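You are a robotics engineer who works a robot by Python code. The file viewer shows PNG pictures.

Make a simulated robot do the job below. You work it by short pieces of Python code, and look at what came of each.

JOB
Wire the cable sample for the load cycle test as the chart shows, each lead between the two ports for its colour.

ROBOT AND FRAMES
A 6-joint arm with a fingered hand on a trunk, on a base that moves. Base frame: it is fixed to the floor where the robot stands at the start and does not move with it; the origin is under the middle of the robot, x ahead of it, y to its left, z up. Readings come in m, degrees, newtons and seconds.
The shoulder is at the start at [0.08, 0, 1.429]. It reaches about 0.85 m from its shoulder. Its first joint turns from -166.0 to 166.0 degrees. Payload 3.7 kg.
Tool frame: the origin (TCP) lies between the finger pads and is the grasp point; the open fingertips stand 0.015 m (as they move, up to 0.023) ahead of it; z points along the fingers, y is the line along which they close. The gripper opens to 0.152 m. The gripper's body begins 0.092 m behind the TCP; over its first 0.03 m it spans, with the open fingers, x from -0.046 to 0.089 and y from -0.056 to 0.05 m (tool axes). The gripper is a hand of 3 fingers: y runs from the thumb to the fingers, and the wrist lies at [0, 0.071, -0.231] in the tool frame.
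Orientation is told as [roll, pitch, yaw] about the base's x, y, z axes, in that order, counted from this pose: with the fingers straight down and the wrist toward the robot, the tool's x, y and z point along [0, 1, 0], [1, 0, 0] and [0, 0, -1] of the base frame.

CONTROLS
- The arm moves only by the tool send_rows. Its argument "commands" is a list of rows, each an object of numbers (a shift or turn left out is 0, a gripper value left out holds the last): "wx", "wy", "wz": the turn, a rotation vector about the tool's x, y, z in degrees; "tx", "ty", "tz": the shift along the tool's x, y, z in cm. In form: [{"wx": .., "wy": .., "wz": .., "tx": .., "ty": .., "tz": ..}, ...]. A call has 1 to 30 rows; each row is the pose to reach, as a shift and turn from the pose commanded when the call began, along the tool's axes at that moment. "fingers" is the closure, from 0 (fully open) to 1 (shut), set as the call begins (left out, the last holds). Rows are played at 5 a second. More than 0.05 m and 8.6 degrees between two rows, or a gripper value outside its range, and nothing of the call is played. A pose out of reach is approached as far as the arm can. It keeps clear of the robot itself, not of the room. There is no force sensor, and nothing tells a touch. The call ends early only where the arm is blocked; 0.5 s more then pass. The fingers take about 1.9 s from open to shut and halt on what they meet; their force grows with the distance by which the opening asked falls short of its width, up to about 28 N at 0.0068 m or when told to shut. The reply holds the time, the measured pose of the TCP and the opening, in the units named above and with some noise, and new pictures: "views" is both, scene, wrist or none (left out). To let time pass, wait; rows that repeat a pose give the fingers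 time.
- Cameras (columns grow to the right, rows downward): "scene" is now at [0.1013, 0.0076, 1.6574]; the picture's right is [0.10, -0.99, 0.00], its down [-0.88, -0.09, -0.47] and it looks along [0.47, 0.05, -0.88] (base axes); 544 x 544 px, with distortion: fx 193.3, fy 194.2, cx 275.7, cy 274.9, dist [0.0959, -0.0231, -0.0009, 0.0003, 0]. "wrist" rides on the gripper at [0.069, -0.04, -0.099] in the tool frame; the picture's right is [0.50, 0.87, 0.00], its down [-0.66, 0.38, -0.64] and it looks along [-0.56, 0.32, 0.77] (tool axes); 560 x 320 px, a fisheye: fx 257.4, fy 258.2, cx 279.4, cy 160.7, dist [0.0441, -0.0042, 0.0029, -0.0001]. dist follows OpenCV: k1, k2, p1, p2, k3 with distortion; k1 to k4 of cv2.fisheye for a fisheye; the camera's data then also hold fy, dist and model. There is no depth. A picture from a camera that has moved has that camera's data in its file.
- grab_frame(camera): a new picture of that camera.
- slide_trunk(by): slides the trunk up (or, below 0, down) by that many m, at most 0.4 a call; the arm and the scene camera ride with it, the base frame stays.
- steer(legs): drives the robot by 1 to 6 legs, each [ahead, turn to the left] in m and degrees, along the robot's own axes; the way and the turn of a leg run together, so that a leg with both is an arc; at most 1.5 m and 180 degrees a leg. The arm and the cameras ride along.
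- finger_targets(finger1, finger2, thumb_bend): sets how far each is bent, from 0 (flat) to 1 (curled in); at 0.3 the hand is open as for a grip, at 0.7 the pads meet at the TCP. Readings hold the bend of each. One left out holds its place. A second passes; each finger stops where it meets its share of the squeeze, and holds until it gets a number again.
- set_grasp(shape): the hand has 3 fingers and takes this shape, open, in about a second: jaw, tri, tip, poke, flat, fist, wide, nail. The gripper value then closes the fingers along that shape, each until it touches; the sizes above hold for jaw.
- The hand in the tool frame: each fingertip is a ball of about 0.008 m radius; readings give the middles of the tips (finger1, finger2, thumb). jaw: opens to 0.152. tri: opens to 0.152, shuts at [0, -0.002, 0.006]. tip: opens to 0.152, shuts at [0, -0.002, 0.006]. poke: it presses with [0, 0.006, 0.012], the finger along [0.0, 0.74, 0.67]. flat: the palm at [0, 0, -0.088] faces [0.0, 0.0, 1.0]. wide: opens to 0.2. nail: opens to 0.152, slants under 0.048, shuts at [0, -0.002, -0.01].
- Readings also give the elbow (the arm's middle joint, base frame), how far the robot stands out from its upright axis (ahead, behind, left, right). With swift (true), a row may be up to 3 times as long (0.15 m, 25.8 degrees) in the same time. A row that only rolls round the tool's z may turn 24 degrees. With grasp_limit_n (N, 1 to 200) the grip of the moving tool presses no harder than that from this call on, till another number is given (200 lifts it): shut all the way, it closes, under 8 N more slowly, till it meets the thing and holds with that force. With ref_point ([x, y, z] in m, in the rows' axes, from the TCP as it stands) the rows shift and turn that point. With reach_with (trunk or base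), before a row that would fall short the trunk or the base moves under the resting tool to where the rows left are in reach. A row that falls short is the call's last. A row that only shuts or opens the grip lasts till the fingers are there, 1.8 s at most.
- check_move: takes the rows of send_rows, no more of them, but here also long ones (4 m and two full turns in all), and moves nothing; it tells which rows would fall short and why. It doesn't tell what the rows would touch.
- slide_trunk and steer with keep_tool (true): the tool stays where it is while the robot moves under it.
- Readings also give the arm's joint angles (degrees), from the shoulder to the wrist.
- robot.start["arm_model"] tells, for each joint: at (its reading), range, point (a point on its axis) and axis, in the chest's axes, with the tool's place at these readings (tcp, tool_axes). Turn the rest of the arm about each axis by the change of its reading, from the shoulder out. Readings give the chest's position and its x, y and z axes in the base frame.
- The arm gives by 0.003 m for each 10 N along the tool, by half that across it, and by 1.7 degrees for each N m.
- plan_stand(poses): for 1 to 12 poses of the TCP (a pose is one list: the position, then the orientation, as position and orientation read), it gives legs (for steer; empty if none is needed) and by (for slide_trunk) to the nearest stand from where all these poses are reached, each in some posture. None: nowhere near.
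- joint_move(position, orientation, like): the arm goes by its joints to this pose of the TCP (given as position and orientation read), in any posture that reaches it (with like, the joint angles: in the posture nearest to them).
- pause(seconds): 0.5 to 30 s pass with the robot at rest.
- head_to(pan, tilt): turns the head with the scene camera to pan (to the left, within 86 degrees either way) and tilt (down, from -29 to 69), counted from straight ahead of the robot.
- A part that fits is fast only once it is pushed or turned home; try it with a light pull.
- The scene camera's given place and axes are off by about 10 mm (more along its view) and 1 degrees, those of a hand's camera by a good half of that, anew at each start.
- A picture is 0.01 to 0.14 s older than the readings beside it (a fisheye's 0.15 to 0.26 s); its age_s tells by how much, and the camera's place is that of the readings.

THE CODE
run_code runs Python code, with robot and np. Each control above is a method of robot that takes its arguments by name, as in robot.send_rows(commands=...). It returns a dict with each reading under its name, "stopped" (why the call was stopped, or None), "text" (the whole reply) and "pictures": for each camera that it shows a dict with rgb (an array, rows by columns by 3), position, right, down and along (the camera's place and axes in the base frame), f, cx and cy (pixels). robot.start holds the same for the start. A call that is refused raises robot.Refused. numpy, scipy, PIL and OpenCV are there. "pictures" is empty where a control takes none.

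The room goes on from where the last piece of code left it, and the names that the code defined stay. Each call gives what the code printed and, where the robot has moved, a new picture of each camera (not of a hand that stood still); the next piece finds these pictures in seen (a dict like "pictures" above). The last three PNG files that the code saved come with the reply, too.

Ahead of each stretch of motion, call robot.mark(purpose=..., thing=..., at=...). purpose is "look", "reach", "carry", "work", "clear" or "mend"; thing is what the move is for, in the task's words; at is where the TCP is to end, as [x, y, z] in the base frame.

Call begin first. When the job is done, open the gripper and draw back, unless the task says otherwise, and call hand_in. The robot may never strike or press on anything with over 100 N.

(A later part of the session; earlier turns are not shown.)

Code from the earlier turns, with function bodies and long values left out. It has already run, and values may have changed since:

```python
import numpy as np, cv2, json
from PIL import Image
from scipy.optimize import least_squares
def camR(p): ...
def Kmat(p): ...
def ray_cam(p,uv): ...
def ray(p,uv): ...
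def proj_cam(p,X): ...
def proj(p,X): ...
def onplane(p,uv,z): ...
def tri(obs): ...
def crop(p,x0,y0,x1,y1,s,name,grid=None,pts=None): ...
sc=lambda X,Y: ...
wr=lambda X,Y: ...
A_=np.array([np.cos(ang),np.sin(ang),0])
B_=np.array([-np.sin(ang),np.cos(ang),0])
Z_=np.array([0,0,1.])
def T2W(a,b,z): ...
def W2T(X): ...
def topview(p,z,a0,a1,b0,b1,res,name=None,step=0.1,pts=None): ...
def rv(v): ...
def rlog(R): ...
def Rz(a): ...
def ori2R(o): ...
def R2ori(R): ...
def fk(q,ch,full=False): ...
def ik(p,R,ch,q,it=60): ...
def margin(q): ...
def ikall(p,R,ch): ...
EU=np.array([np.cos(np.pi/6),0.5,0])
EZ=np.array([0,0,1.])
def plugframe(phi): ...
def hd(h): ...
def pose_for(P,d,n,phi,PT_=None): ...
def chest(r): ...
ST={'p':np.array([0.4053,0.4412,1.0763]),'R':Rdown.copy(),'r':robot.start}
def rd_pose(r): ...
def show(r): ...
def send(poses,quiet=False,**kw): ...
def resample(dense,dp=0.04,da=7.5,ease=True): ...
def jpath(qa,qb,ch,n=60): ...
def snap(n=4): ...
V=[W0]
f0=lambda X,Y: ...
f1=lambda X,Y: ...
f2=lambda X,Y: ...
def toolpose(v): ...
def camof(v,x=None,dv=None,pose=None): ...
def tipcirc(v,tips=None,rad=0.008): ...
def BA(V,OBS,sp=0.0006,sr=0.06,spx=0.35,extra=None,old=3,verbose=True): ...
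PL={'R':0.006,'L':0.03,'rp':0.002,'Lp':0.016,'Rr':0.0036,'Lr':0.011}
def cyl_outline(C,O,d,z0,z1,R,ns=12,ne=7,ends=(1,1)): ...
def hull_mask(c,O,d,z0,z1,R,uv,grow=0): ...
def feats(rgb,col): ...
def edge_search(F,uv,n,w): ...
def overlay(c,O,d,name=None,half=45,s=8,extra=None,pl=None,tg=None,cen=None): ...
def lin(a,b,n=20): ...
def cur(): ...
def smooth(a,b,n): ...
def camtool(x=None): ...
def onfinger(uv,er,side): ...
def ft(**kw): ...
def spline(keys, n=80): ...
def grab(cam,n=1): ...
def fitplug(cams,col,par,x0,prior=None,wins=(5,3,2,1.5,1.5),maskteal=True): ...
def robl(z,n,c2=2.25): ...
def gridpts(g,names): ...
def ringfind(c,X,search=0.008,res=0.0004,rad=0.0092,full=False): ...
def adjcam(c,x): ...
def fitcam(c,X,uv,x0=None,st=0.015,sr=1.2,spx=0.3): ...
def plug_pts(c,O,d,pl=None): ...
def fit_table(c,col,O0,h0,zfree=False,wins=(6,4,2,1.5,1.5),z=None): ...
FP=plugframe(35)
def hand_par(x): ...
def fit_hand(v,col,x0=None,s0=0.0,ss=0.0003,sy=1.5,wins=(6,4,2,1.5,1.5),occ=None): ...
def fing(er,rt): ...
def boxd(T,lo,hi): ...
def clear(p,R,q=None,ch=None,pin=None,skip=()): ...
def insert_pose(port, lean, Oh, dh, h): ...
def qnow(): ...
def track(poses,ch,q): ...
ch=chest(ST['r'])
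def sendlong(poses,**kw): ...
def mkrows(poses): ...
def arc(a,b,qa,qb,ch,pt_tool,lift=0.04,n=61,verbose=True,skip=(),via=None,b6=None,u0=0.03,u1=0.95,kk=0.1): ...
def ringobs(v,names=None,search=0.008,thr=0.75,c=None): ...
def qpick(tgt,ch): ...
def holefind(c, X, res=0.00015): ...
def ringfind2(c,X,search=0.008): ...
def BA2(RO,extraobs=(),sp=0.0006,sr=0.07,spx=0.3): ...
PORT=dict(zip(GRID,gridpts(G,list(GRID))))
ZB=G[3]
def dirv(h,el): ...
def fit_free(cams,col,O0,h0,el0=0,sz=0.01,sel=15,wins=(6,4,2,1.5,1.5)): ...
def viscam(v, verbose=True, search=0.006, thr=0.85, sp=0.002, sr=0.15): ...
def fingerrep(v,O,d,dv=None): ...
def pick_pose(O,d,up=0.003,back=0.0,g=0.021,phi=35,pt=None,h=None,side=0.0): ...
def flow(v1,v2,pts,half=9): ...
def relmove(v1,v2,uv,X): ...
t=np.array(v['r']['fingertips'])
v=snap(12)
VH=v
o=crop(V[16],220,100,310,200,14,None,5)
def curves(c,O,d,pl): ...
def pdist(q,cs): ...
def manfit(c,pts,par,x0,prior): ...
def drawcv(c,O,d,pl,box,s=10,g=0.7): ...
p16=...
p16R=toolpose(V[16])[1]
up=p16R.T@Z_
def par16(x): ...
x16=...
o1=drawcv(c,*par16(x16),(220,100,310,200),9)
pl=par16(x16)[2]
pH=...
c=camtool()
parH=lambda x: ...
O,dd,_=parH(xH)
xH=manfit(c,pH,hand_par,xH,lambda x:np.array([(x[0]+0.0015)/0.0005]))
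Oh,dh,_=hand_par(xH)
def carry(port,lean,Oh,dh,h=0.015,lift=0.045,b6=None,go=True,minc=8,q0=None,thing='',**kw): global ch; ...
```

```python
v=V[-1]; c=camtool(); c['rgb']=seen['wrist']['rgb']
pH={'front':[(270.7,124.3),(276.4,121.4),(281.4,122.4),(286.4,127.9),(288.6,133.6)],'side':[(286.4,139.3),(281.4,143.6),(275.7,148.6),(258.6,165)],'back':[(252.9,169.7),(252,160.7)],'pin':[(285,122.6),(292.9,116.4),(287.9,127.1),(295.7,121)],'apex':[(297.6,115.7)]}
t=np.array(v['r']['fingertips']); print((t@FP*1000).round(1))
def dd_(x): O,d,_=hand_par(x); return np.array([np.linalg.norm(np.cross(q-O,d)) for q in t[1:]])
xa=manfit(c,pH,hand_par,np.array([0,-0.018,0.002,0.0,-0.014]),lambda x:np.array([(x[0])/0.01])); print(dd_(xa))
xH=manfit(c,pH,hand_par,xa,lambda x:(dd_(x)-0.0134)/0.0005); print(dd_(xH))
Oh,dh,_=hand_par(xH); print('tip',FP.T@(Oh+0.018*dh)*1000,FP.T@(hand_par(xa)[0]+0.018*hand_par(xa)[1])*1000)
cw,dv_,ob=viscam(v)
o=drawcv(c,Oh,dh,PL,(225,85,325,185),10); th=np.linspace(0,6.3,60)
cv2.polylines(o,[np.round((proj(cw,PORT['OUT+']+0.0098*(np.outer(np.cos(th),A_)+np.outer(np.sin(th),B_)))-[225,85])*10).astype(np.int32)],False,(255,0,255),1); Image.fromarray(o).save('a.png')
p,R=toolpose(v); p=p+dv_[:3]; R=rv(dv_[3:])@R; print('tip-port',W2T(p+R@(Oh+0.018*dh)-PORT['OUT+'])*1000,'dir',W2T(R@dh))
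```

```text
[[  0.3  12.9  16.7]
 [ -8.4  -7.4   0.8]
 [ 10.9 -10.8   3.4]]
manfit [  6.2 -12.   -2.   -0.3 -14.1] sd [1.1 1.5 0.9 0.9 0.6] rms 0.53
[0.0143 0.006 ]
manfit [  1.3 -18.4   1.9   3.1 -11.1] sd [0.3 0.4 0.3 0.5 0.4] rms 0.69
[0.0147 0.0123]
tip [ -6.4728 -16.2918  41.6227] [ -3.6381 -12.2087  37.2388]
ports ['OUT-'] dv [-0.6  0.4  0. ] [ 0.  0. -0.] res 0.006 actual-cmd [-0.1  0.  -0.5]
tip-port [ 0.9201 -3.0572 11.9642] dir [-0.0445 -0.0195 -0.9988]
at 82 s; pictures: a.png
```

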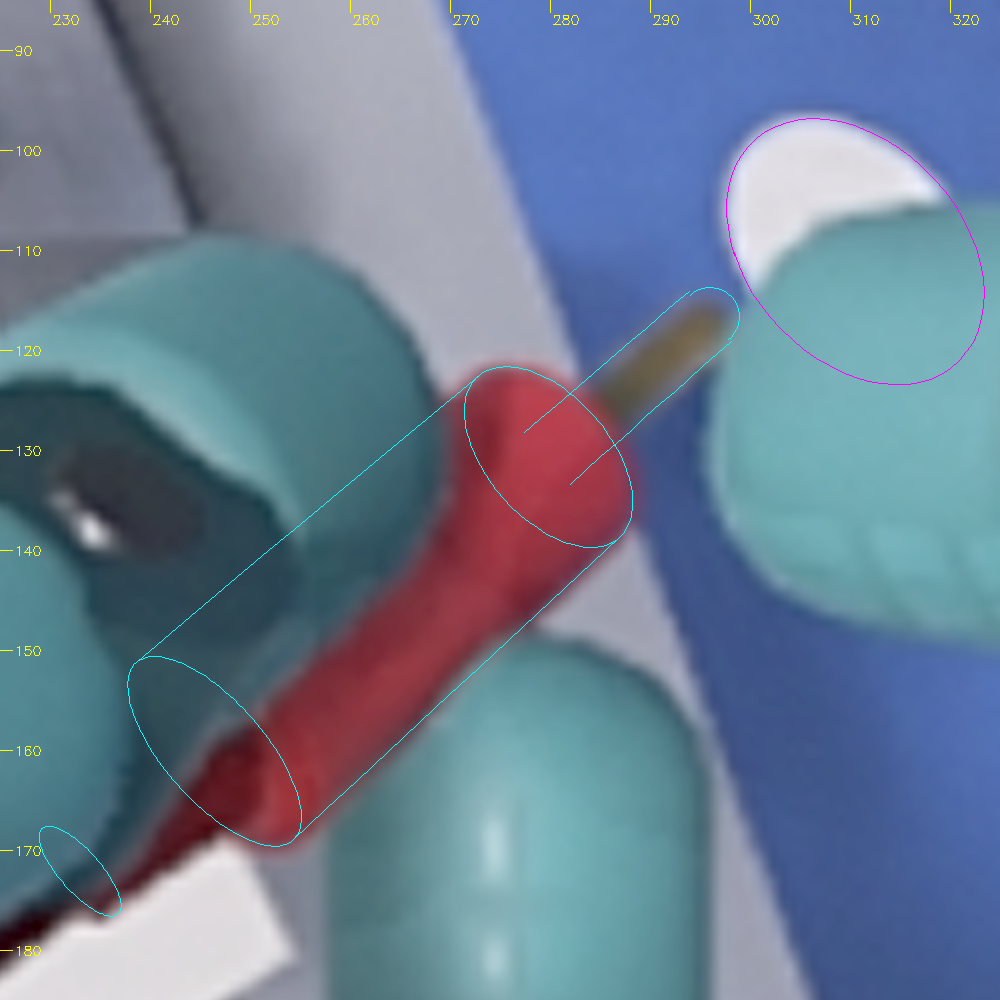

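```python
def align(v,dv_,port,Oh,dh,rot=True):
    # returns f(h,off): commanded pose that puts the pin tip h above the port
    p,R=toolpose(v); p=p+dv_[:3]; R=rv(dv_[3:])@R; tipT=Oh+PL['Lp']*dh; dw=R@dh
    w=np.cross(dw,-Z_) if rot else np.zeros(3); dR=rv(w); pc,Rc=v['cmd']; tipc=pc+Rc@tipT; err=p+R@tipT-tipc
    def f(h,off=np.zeros(3)):
        Rn=dR@Rc; return PORT[port]+h*Z_+off-err-Rn@tipT,Rn
    return f
F=align(v,dv_,'OUT+',Oh,dh); tgt=F(-0.0025)
robot.mark(purpose='work',thing='red lead, plug into OUT +',at=tgt[0].tolist())
r=send([F(0.008),F(0.005),F(0.002),F(-0.0005),tgt,tgt]); print(r['fingertips']); V.append(snap(2)); print(V[-1]['nf'])
cw,dv2,ob=viscam(V[-1]); o=drawcv(camtool()|{'rgb':V[-1]['rgb']},Oh,dh,PL,(225,85,325,185),10)
for rad in(0.0098,0.0025): cv2.polylines(o,[np.round((proj(cw,PORT['OUT+']+rad*(np.outer(np.cos(th),A_)+np.outer(np.sin(th),B_)))-[225,85])*10).astype(np.int32)],False,(255,0,255),1)
Image.fromarray(np.hstack([o,(255*(crop(V[-1],265,90,325,150,16.667,None,5)[:1000]/255.)**0.7).astype(np.uint8)])).save('a.png')
```

```text
t 84.1 stopped None tcp [0.7367 0.6276 0.9112] err mm [ 0.7 -0.9 -1. ] rot [-0.3 -0.2  0.1] q [-31.5, 50.5, 0.0, 47.3, -69.4, -71.4, -78.3] w 0.0148 bend [0.64, 0.7, 0.7] chz 1.2447
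[[0.0176, 0.0098, 0.0063], [-0.0091, 0.0045, 0.0049], [-0.0003, -0.0142, 0.009]]
(2, 2)
no ports seen
at 84 s; pictures: scene, wrist, a.png
```

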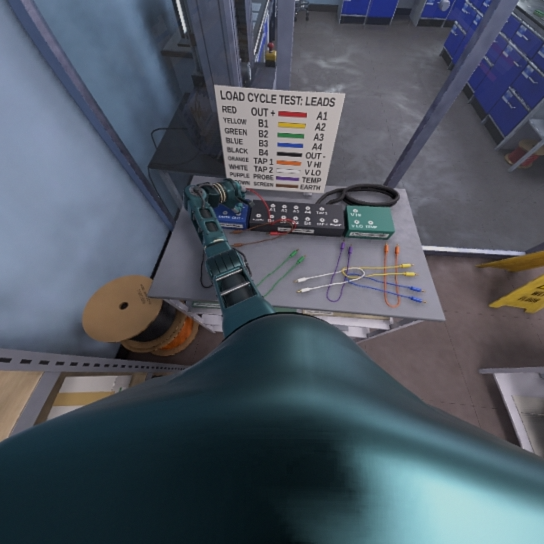

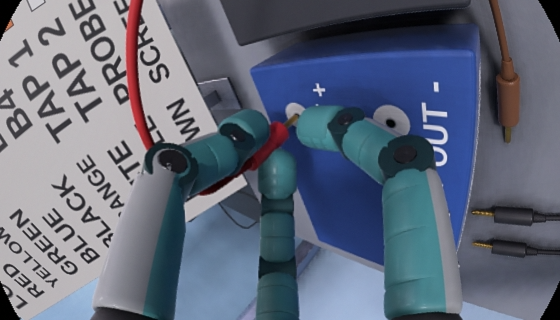

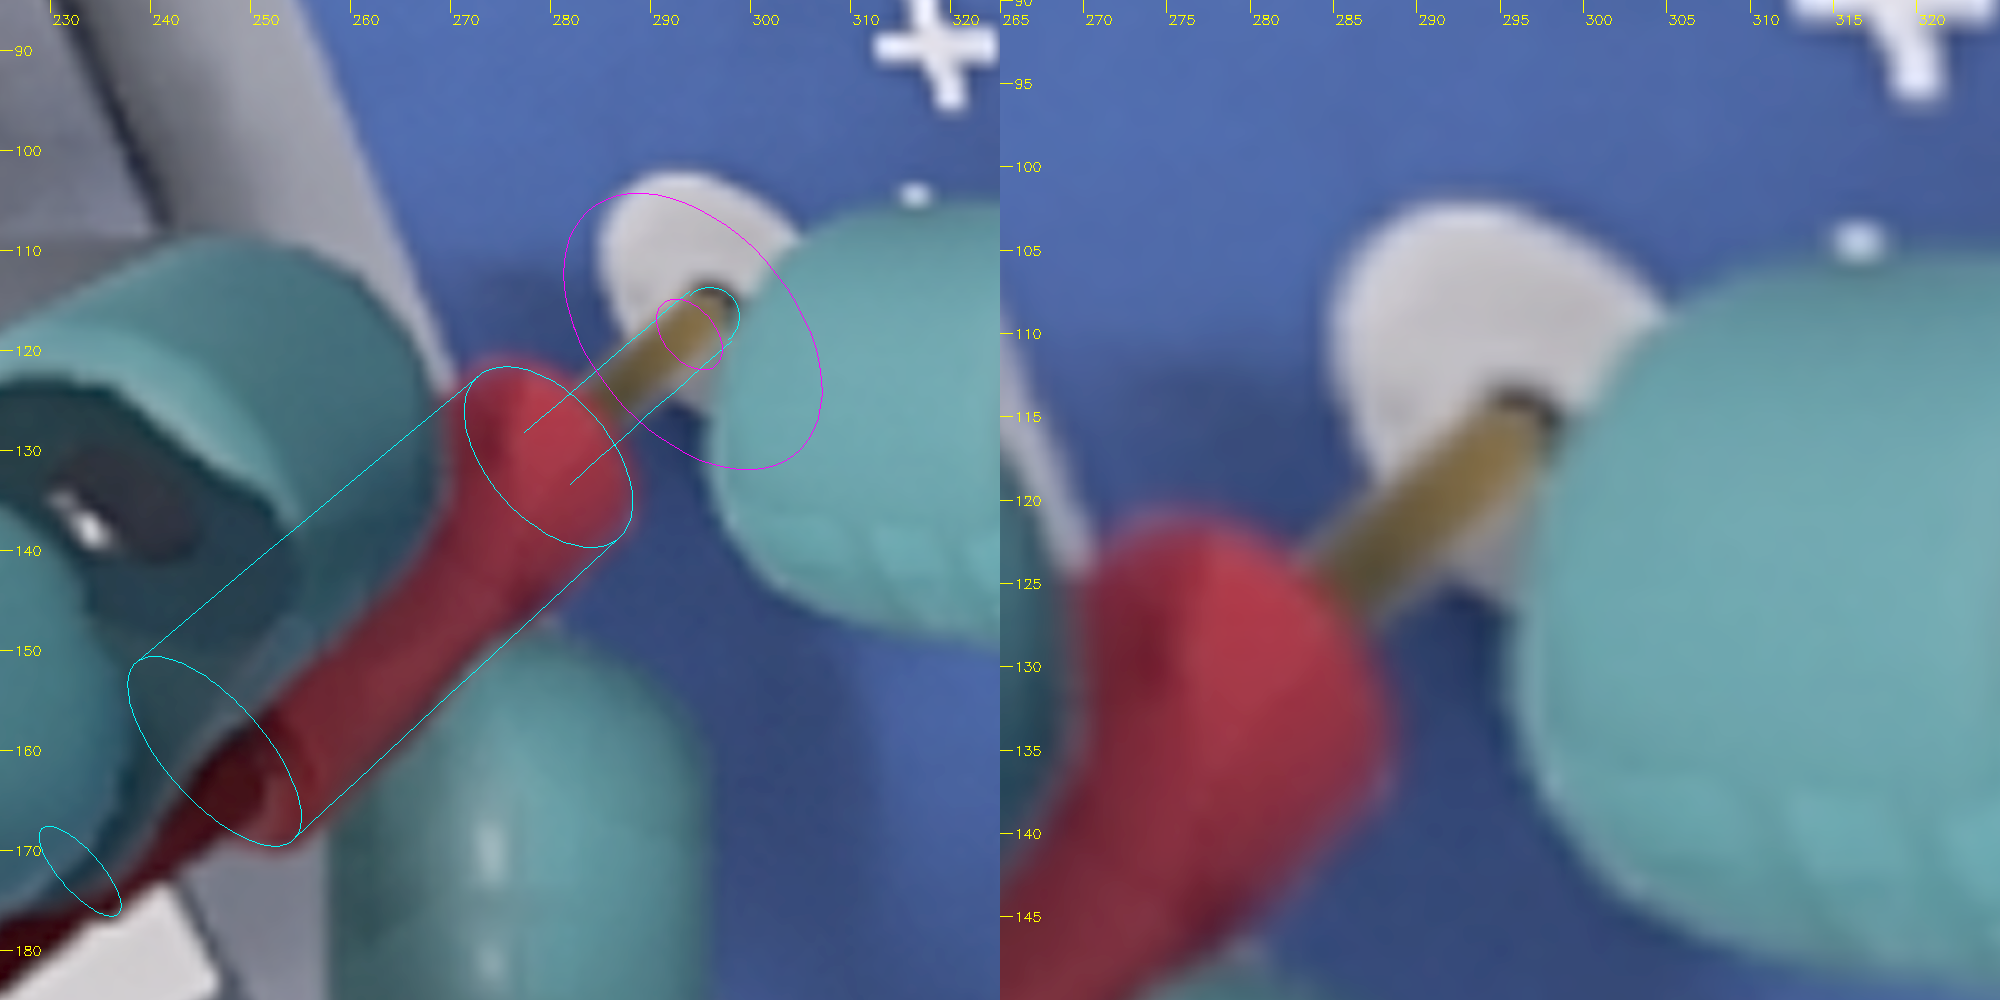

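```python
def boxflow(v1,v2,dv1,guess,verbose=True):
    # motion of the hand from v1 to v2 by features on the box tops
    c1=camof(v1,dv=dv1); g1=cv2.cvtColor(v1['rgb'],cv2.COLOR_RGB2GRAY); g2=cv2.cvtColor(v2['rgb'],cv2.COLOR_RGB2GRAY)
    m=~(cv2.dilate((feats(v1['rgb'],'red')[2]&(np.abs(v1['rgb'][...,2].astype(int)-v1['rgb'][...,1])<22)).astype(np.uint8),np.ones((15,15),np.uint8))>0)
    pts=cv2.goodFeaturesToTrack(g1,200,0.02,5,mask=m.astype(np.uint8)).reshape(-1,2); X=onplane(c1,pts,ZB-0.0005); T=W2T(X)
    ok=(T[:,0]>0.652)&(T[:,0]<0.786)&(T[:,1]>0)&(T[:,1]<0.78)&(ray(c1,pts)[:,2]<-0.2); pts=pts[ok]; X=X[ok]
    p1,R1=toolpose(v1); p1=p1+dv1[:3]; R1=rv(dv1[3:])@R1; pose=(p1+guess[0],guess[1]@R1); g=proj(camof(v2,pose=pose),X).astype(np.float32)
    p2,st,er=cv2.calcOpticalFlowPyrLK(g1,g2,pts.reshape(-1,1,2),g.reshape(-1,1,2).copy(),winSize=(13,13),maxLevel=1,flags=cv2.OPTFLOW_USE_INITIAL_FLOW); p2=p2.reshape(-1,2); ok=(st.ravel()>0)&(np.linalg.norm(p2-g,axis=1)<9)
    s=least_squares(lambda z:np.r_[((proj(camof(v2,dv=z,pose=pose),X[ok])-p2[ok])/0.3).ravel(),z[:3]/0.005,z[3:]/np.radians(0.25)],np.zeros(6),x_scale=0.001,loss='cauchy')
    if verbose: print('n',ok.sum(),'inl',(np.abs(s.fun[:-6])<2).sum()//2,'dev from command',(W2T(s.x[:3])*1000).round(2),np.degrees(W2T(s.x[3:])).round(2))
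    return pose[0]+s.x[:3],rv(s.x[3:])@pose[1]
def cmddelta(v1,v2): return v2['cmd'][0]-v1['cmd'][0],v2['cmd'][1]@v1['cmd'][1].T
pa,Ra=boxflow(V[-2],V[-1],dv_,cmddelta(V[-2],V[-1])); print('tip-port',W2T(pa+Ra@(Oh+0.018*dh)-PORT['OUT+'])*1000, 'hole px',proj(camof(V[-1],pose=(pa,Ra)),PORT['OUT+']))
```

```text
n 15 inl 11 dev from command [-0.34 -0.87  2.6 ] [-0.03  0.01  0.03]
tip-port [-0.3479 -0.8846  0.1078] hole px [[297.7524 116.2727]]
at 84 s; pictures: none, as the robot has not moved
```

```python
tgt=F(-0.0055); robot.mark(purpose='work',thing='red lead, plug into OUT +',at=tgt[0].tolist())
r=send([F(-0.004),tgt,tgt]); print(r['fingertips']); V.append(snap(2)); print(V[-1]['nf'])
pa,Ra=boxflow(V[-3],V[-1],dv_,cmddelta(V[-3],V[-1])); print('tip-port',W2T(pa+Ra@(Oh+0.018*dh)-PORT['OUT+'])*1000, 'hole px',proj(camof(V[-1],pose=(pa,Ra)),PORT['OUT+']))
Image.fromarray((255*(np.hstack([crop(v,235,90,325,180,9,None,5) for v in V[-2:]])/255.)**0.7).astype(np.uint8)).save('a.png')
```

```text
t 84.8 stopped None tcp [0.7372 0.6275 0.9088] err mm [ 1.2 -1.  -0.4] rot [-0.1 -0.3  0.1] q [-31.5, 50.6, 0.0, 46.8, -69.6, -71.2, -77.8] w 0.0148 bend [0.64, 0.7, 0.7] chz 1.2447
[[0.0176, 0.0098, 0.0063], [-0.0091, 0.0045, 0.0049], [-0.0003, -0.0142, 0.009]]
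(2, 2)
n 15 inl 11 dev from command [-0.22 -0.48  2.24] [-0.01  0.06 -0.  ]
tip-port [-0.2658 -0.4893 -3.2682] hole px [[294.4861 118.4929]]
at 85 s; pictures: scene, wrist, a.png
```

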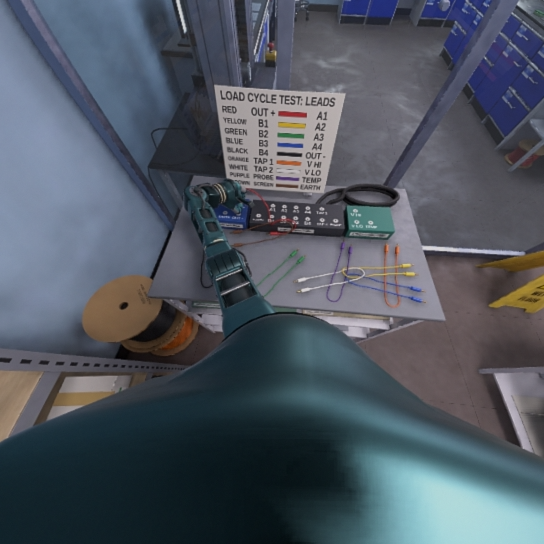

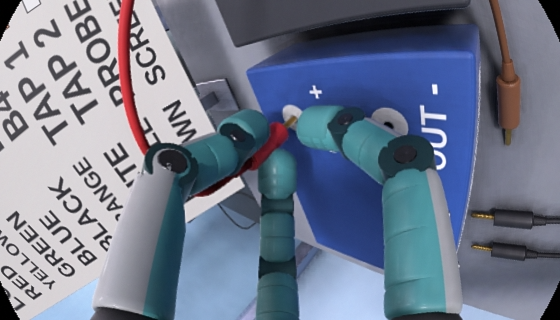

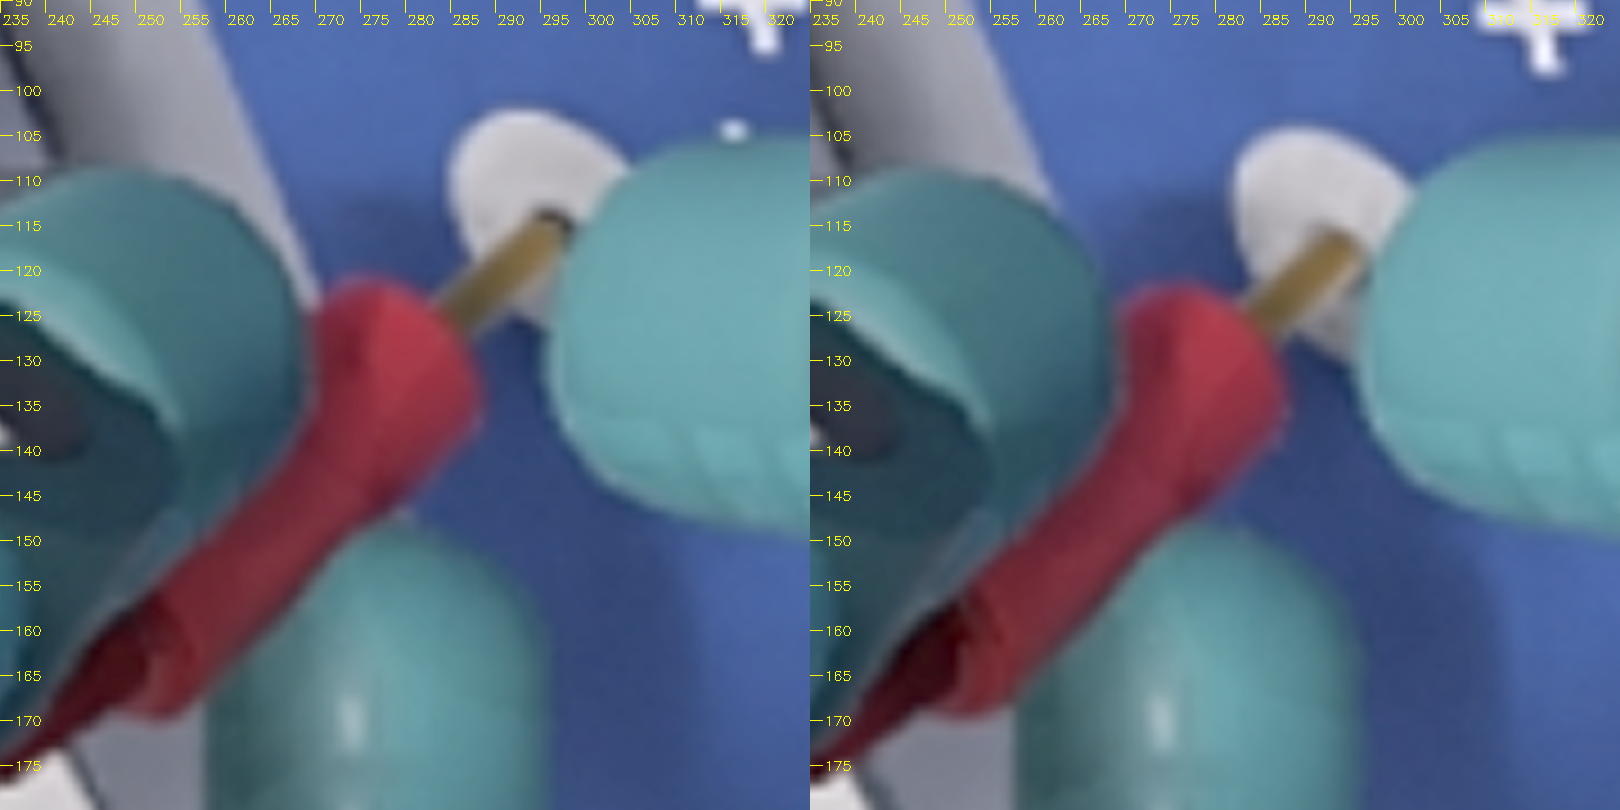

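```python
tgt=F(-0.013); robot.mark(purpose='work',thing='red lead, plug into OUT +',at=F(-0.021)[0].tolist())
r=send([F(-0.008),F(-0.011),tgt,tgt]); print(r['fingertips']); V.append(snap(2)); print(V[-1]['nf'])
pa,Ra=boxflow(V[-4],V[-1],dv_,cmddelta(V[-4],V[-1])); print('tip-port',W2T(pa+Ra@(Oh+0.018*dh)-PORT['OUT+'])*1000, 'hole px',proj(camof(V[-1],pose=(pa,Ra)),PORT['OUT+']))
Image.fromarray((255*(np.hstack([crop(v,235,90,325,180,9,None,5) for v in V[-2:]])/255.)**0.7).astype(np.uint8)).save('a.png')
```

```text
t 85.7 stopped None tcp [0.7363 0.6285 0.9048] err mm [0.3 0.  3.1] rot [-0.2 -0.6  0. ] q [-31.6, 50.8, 0.0, 45.2, -70.3, -70.7, -76.1] w 0.0149 bend [0.64, 0.7, 0.7] chz 1.2455
[[0.0176, 0.0098, 0.0063], [-0.0094, 0.0049, 0.0044], [-0.0003, -0.014, 0.0097]]
(3, 2)
n 11 inl 9 dev from command [-0.01  0.04  6.14] [-0.06 -0.06  0.1 ]
tip-port [ 0.0271  0.0256 -6.8253] hole px [[291.1252 120.776 ]]
at 86 s; pictures: scene, wrist, a.png
```

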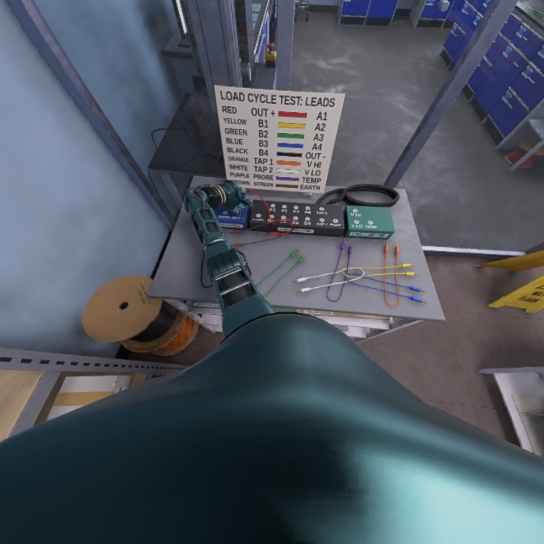

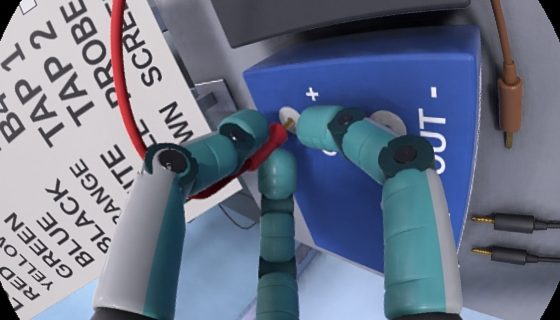

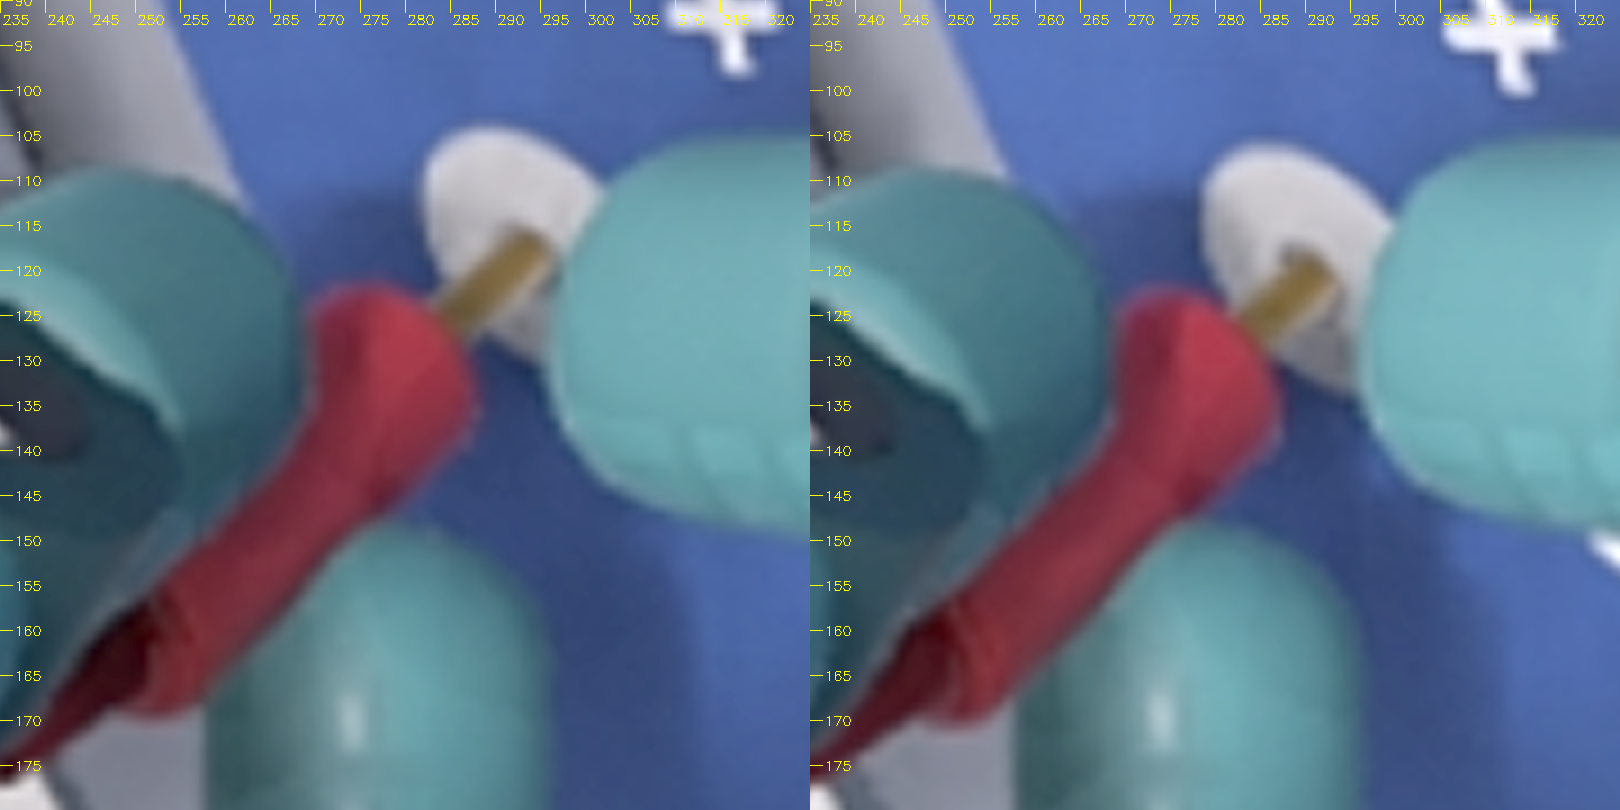

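```python
VHOV=V[-4]; tgt=F(-0.017)
r=send([F(-0.015),tgt,tgt]); print(r['fingertips']); V.append(snap(2)); print(V[-1]['nf'])
pa,Ra=boxflow(VHOV,V[-1],dv_,(cmddelta(VHOV,V[-1])[0]+0.007*Z_,cmddelta(VHOV,V[-1])[1])); print('tip-port',W2T(pa+Ra@(Oh+0.018*dh)-PORT['OUT+'])*1000, 'hole px',proj(camof(V[-1],pose=(pa,Ra)),PORT['OUT+']))
Image.fromarray((255*(np.hstack([crop(v,235,90,325,180,9,None,5) for v in V[-2:]])/255.)**0.7).astype(np.uint8)).save('a.png')
```

```text
t 86.4 stopped None tcp [0.7355 0.6283 0.9004] err mm [-0.4 -0.3  2.7] rot [-0.1 -0.5 -0.1] q [-31.6, 50.7, 0.0, 44.7, -70.4, -70.4, -75.5] w 0.0147 bend [0.64, 0.7, 0.7] chz 1.2433
[[0.0176, 0.0098, 0.0063], [-0.009, 0.0046, 0.0046], [-0.0003, -0.0148, 0.009]]
(2, 2)
n 14 inl 10 dev from command [-0.47  0.18  0.37] [ 0.   -0.01  0.12]
tip-port [-0.4682  0.2131 -9.6152] hole px [[287.6572 122.8745]]
at 86 s; pictures: scene, wrist, a.png
```

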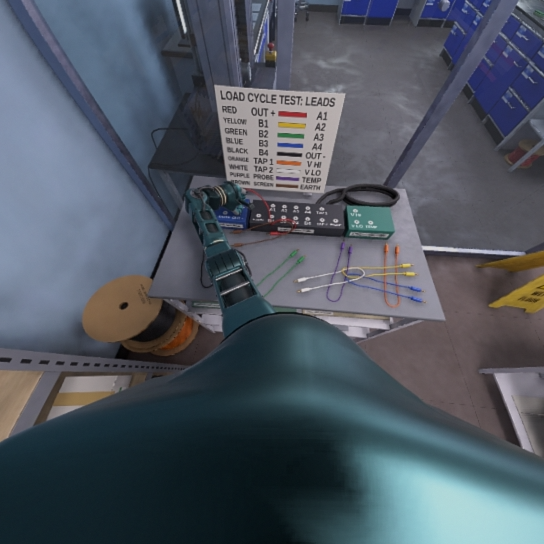

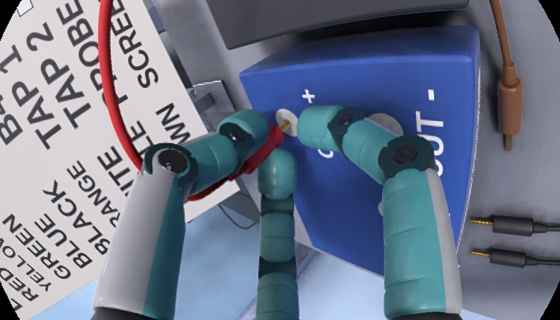

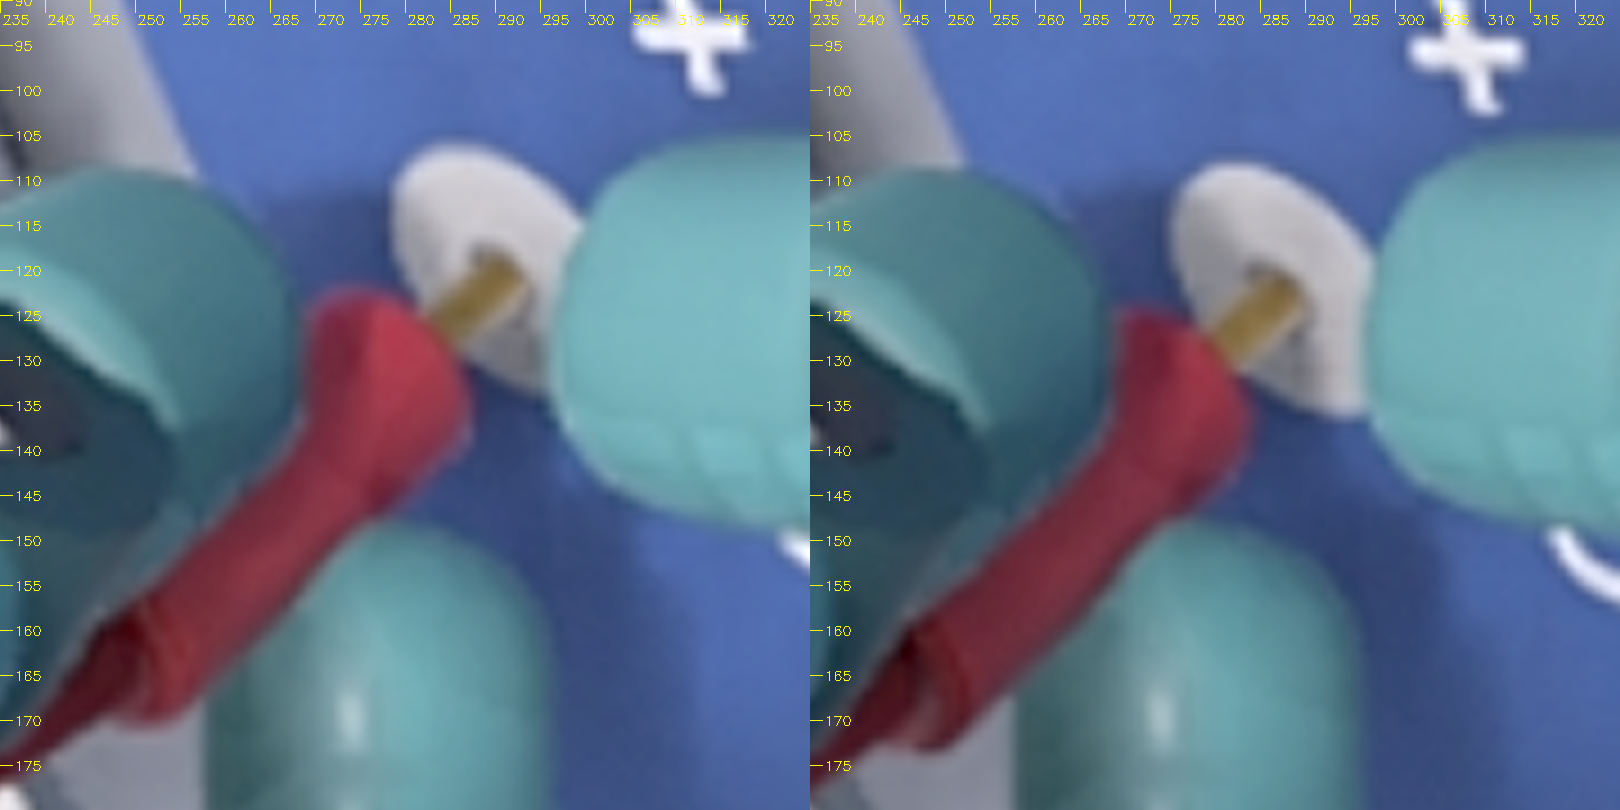

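```python
tgt=F(-0.0115); robot.mark(purpose='mend',thing='red lead, plug in OUT +',at=tgt[0].tolist())
r=send([tgt]); r=ft(finger2=0.625,thumb_bend=0.625); V.append(snap(3)); print(V[-1]['nf'])
Image.fromarray((255*(np.hstack([crop(v,215,90,325,200,8,None,5) for v in V[-2:]])/255.)**0.7).astype(np.uint8)).save('a.png')
```

```text
t 87.2 stopped None tcp [0.7368 0.6284 0.9026] err mm [ 0.8 -0.1 -0.6] rot [-0.1 -0.1  0.1] q [-31.5, 50.4, 0.0, 45.8, -69.9, -70.7, -76.7] w 0.0145 bend [0.64, 0.7, 0.7] chz 1.2448
t 88.4 stopped None tcp [0.7356 0.626  0.9029] err mm [-0.4 -2.5 -0.3] rot [-0.1 -0.1  0.1] q [-31.5, 50.5, 0.0, 45.7, -69.9, -70.8, -76.7] w 0.0249 bend [0.64, 0.62, 0.62] chz 1.2449
tips r,z [(0.0201, 0.0063), (0.023, 0.0057), (0.0255, 0.007)]
(8, 2)
at 89 s; pictures: scene, wrist, a.png
```

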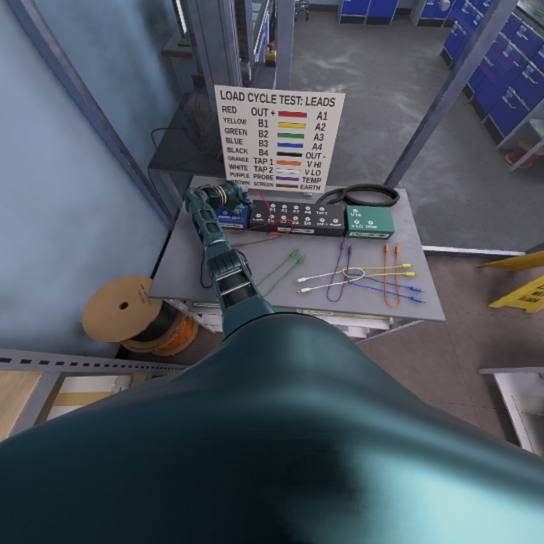

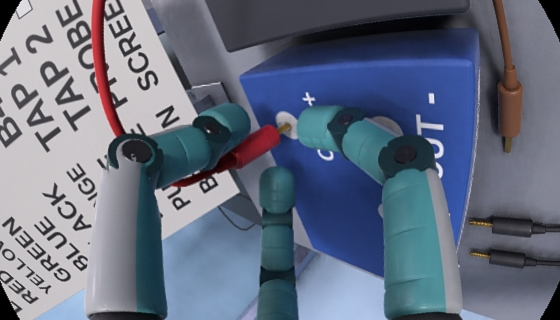

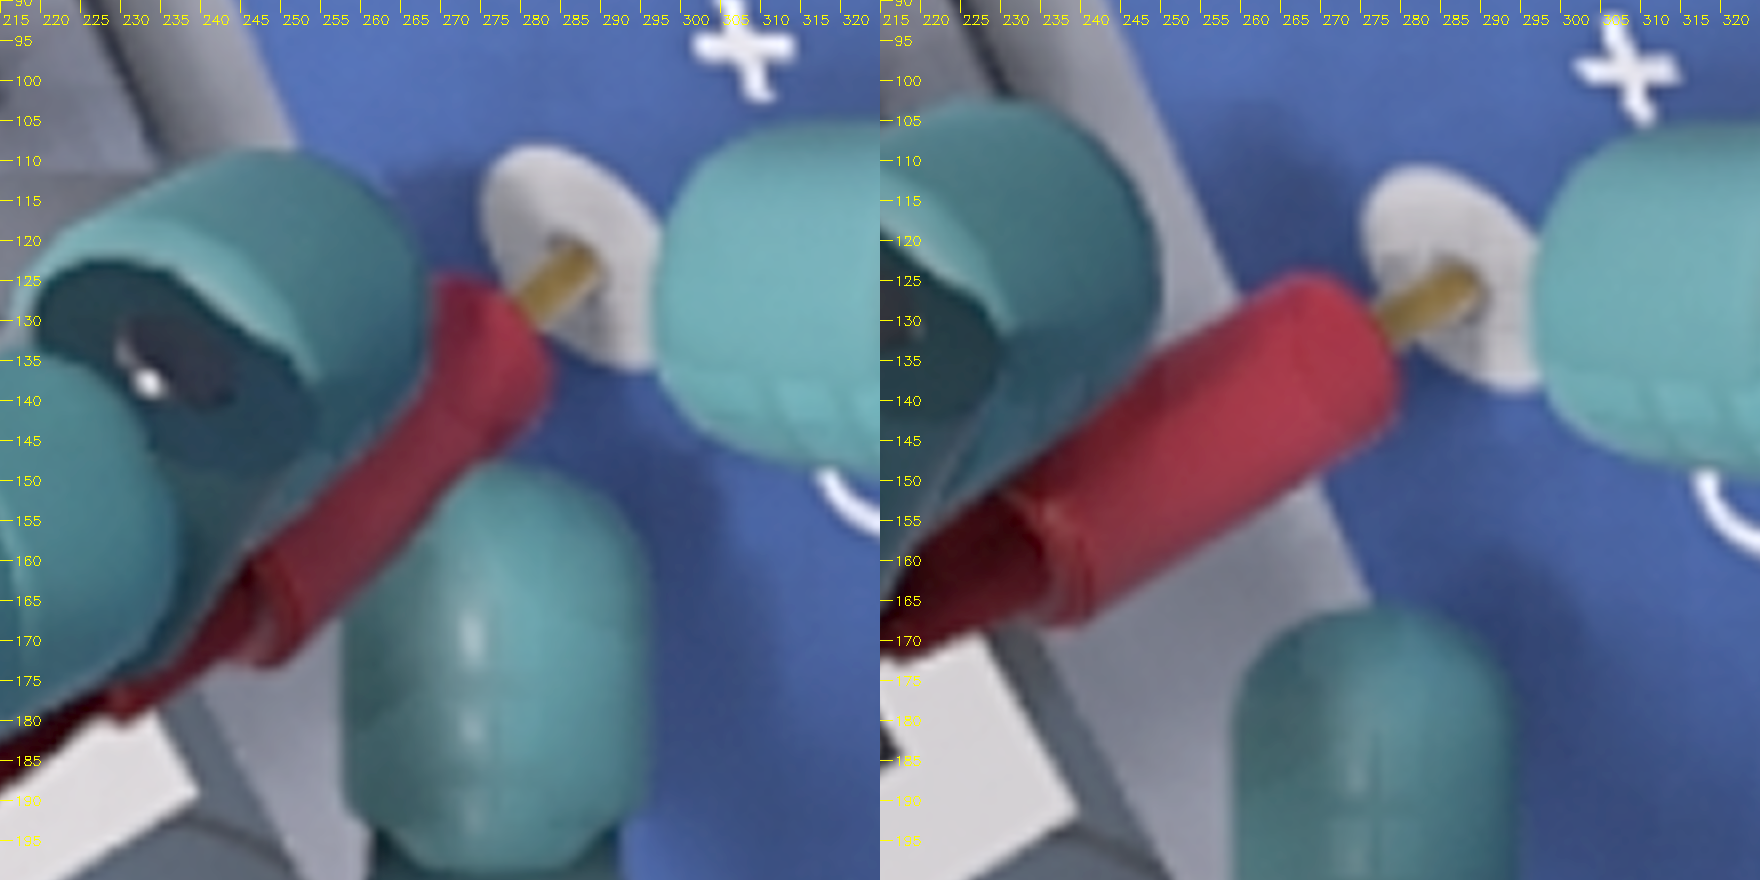

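```python
v=V[-1]; pa,Ra=boxflow(VHOV,v,dv_,(cmddelta(VHOV,v)[0]+0.002*Z_,cmddelta(VHOV,v)[1])); cw=camof(v,pose=(pa,Ra)); print('hole px',proj(cw,PORT['OUT+']))
def hole_par(port):
    def par(x):
        d=-Z_+np.tan(np.radians(x[0]*1000))*A_+np.tan(np.radians(x[1]*1000))*B_; d/=np.linalg.norm(d)
        return PORT[port]+x[3]*A_+x[4]*B_-(PL['Lp']-x[2])*d,d,PL
    return par
s8=lambda X,Y:(215+(X-880)/8,90+Y/8)
pts={'side':[s8(1160,350),s8(1220,313),s8(1275,282),s8(1110,605),s8(1200,548),s8(1300,483),s8(1370,435)],'front':[s8(1310,272),s8(1350,287),s8(1380,320),s8(1399,375)],'back':[s8(1060,630),s8(1092,590),s8(1075,545),s8(1045,508)],'pin':[s8(1385,307),s8(1430,277),s8(1405,345),s8(1460,310)]}
par=hole_par('OUT+'); x=manfit(cw,pts,par,np.array([-0.008,0.005,0.004,0,0]),lambda x:x[3:]/0.0004); O,d,_=par(x)
Fr=Ra@FP; print('shoulder snd',Fr.T@(O-pa)*1000,'dir snd',Fr.T@d,'tips',(np.array(v['r']['fingertips'])@FP*1000).round(1),'vertical snd',Fr.T@-Z_)
t=pa+np.array(v['r']['fingertips'])@Ra.T; print([round(np.linalg.norm(np.cross(q-O,d))*1000,1) for q in t],[round((q-O)@d*1000,1) for q in t])
o=drawcv(cw,O,d,PL,(205,90,325,200),9); Image.fromarray(o).save('a.png')
```

```text
n 13 inl 9 dev from command [-0.23 -1.25 -0.66] [ 0.04  0.04 -0.04]
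hole px [[288.1368 125.4506]]
manfit [-2.8  8.2  4.6 -0.2 -0.4] sd [1.  0.6 0.5 0.3 0.2] rms 0.56
shoulder snd [ -0.8592 -18.1013  18.916 ] dir snd [-0.3324  0.0869  0.9391] tips [[  0.3  12.9  16.7]
 [-20.1 -12.4  -1.7]
 [ 21.7 -15.   -1.9]] vertical snd [-0.1923  0.0523  0.98  ]
[np.float64(31.1), np.float64(25.9), np.float64(15.4)] [np.float64(0.2), np.float64(-12.5), np.float64(-26.8)]
at 89 s; pictures: a.png
```

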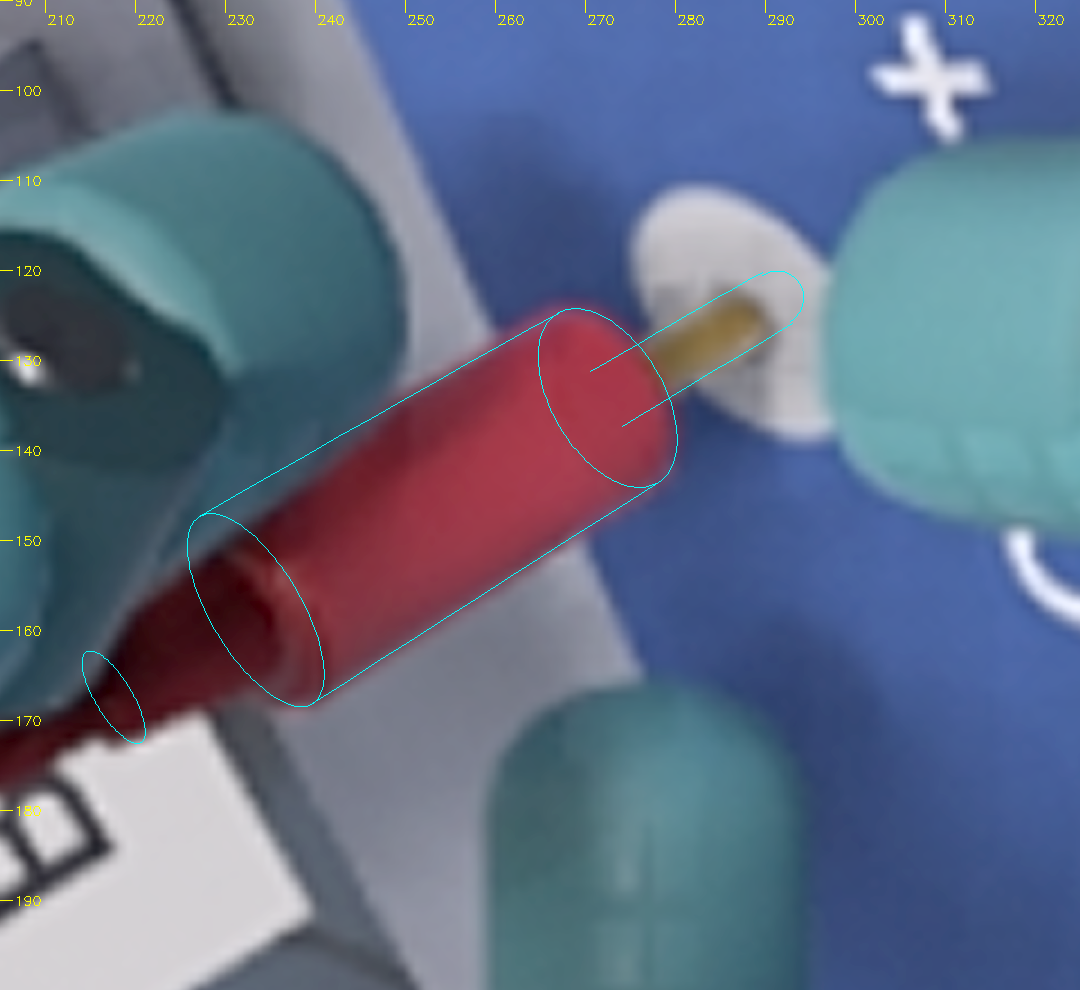

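```python
PTc=-0.5*0.0155*EU+0.0065*EZ; OhN=PTc+0.0235*FP[:,2]; dhN=FP[:,2].copy()
p_,R_=toolpose(v); dvx=np.r_[pa-p_,rlog(Ra@R_.T)]
F=align(v,dvx,'OUT+',OhN,dhN); tgt=F(-0.0046); q,e=ik(*tgt,ch,qnow()); print(q.round(0),e,W2T(tgt[0]-ST['p'])*1000,np.degrees(rlog(tgt[1]@ST['R'].T)))
robot.mark(purpose='mend',thing='red lead, plug in OUT +',at=tgt[0].tolist())
r=send(smooth(cur(),tgt,4)+[tgt]); V.append(snap(2)); v2=V[-1]
pa2,Ra2=boxflow(v,v2,dvx,cmddelta(v,v2)); cw=camof(v2,pose=(pa2,Ra2)); print('tip-port',W2T(pa2+Ra2@(OhN+0.018*dhN)-PORT['OUT+'])*1000)
o=drawcv(cw,PORT['OUT+']+0.0134*Z_,-Z_,PL,(205,80,325,200),9); Image.fromarray(o).save('a.png')
```

```text
[-28.  52.   0.  49. -57. -71. -81.] 3.584607303171727e-07 [8.7461 0.4152 6.7813] [11.3024 -1.601  -0.    ]
t 90.5 stopped None tcp [0.7452 0.6276 0.908 ] err mm [ 0.4 -1.3 -2. ] rot [-0.1 -0.2 -0.1] q [-27.9, 51.5, 0.0, 49.8, -57.0, -70.8, -80.6] w 0.0237 bend [0.64, 0.62, 0.62] chz 1.2449
n 8 inl 7 dev from command [-0.78 -1.3  -1.55] [-1.16 -0.63 -0.03]
tip-port [-0.3091 -2.1672 -6.0213]
at 91 s; pictures: scene, wrist, a.png
```

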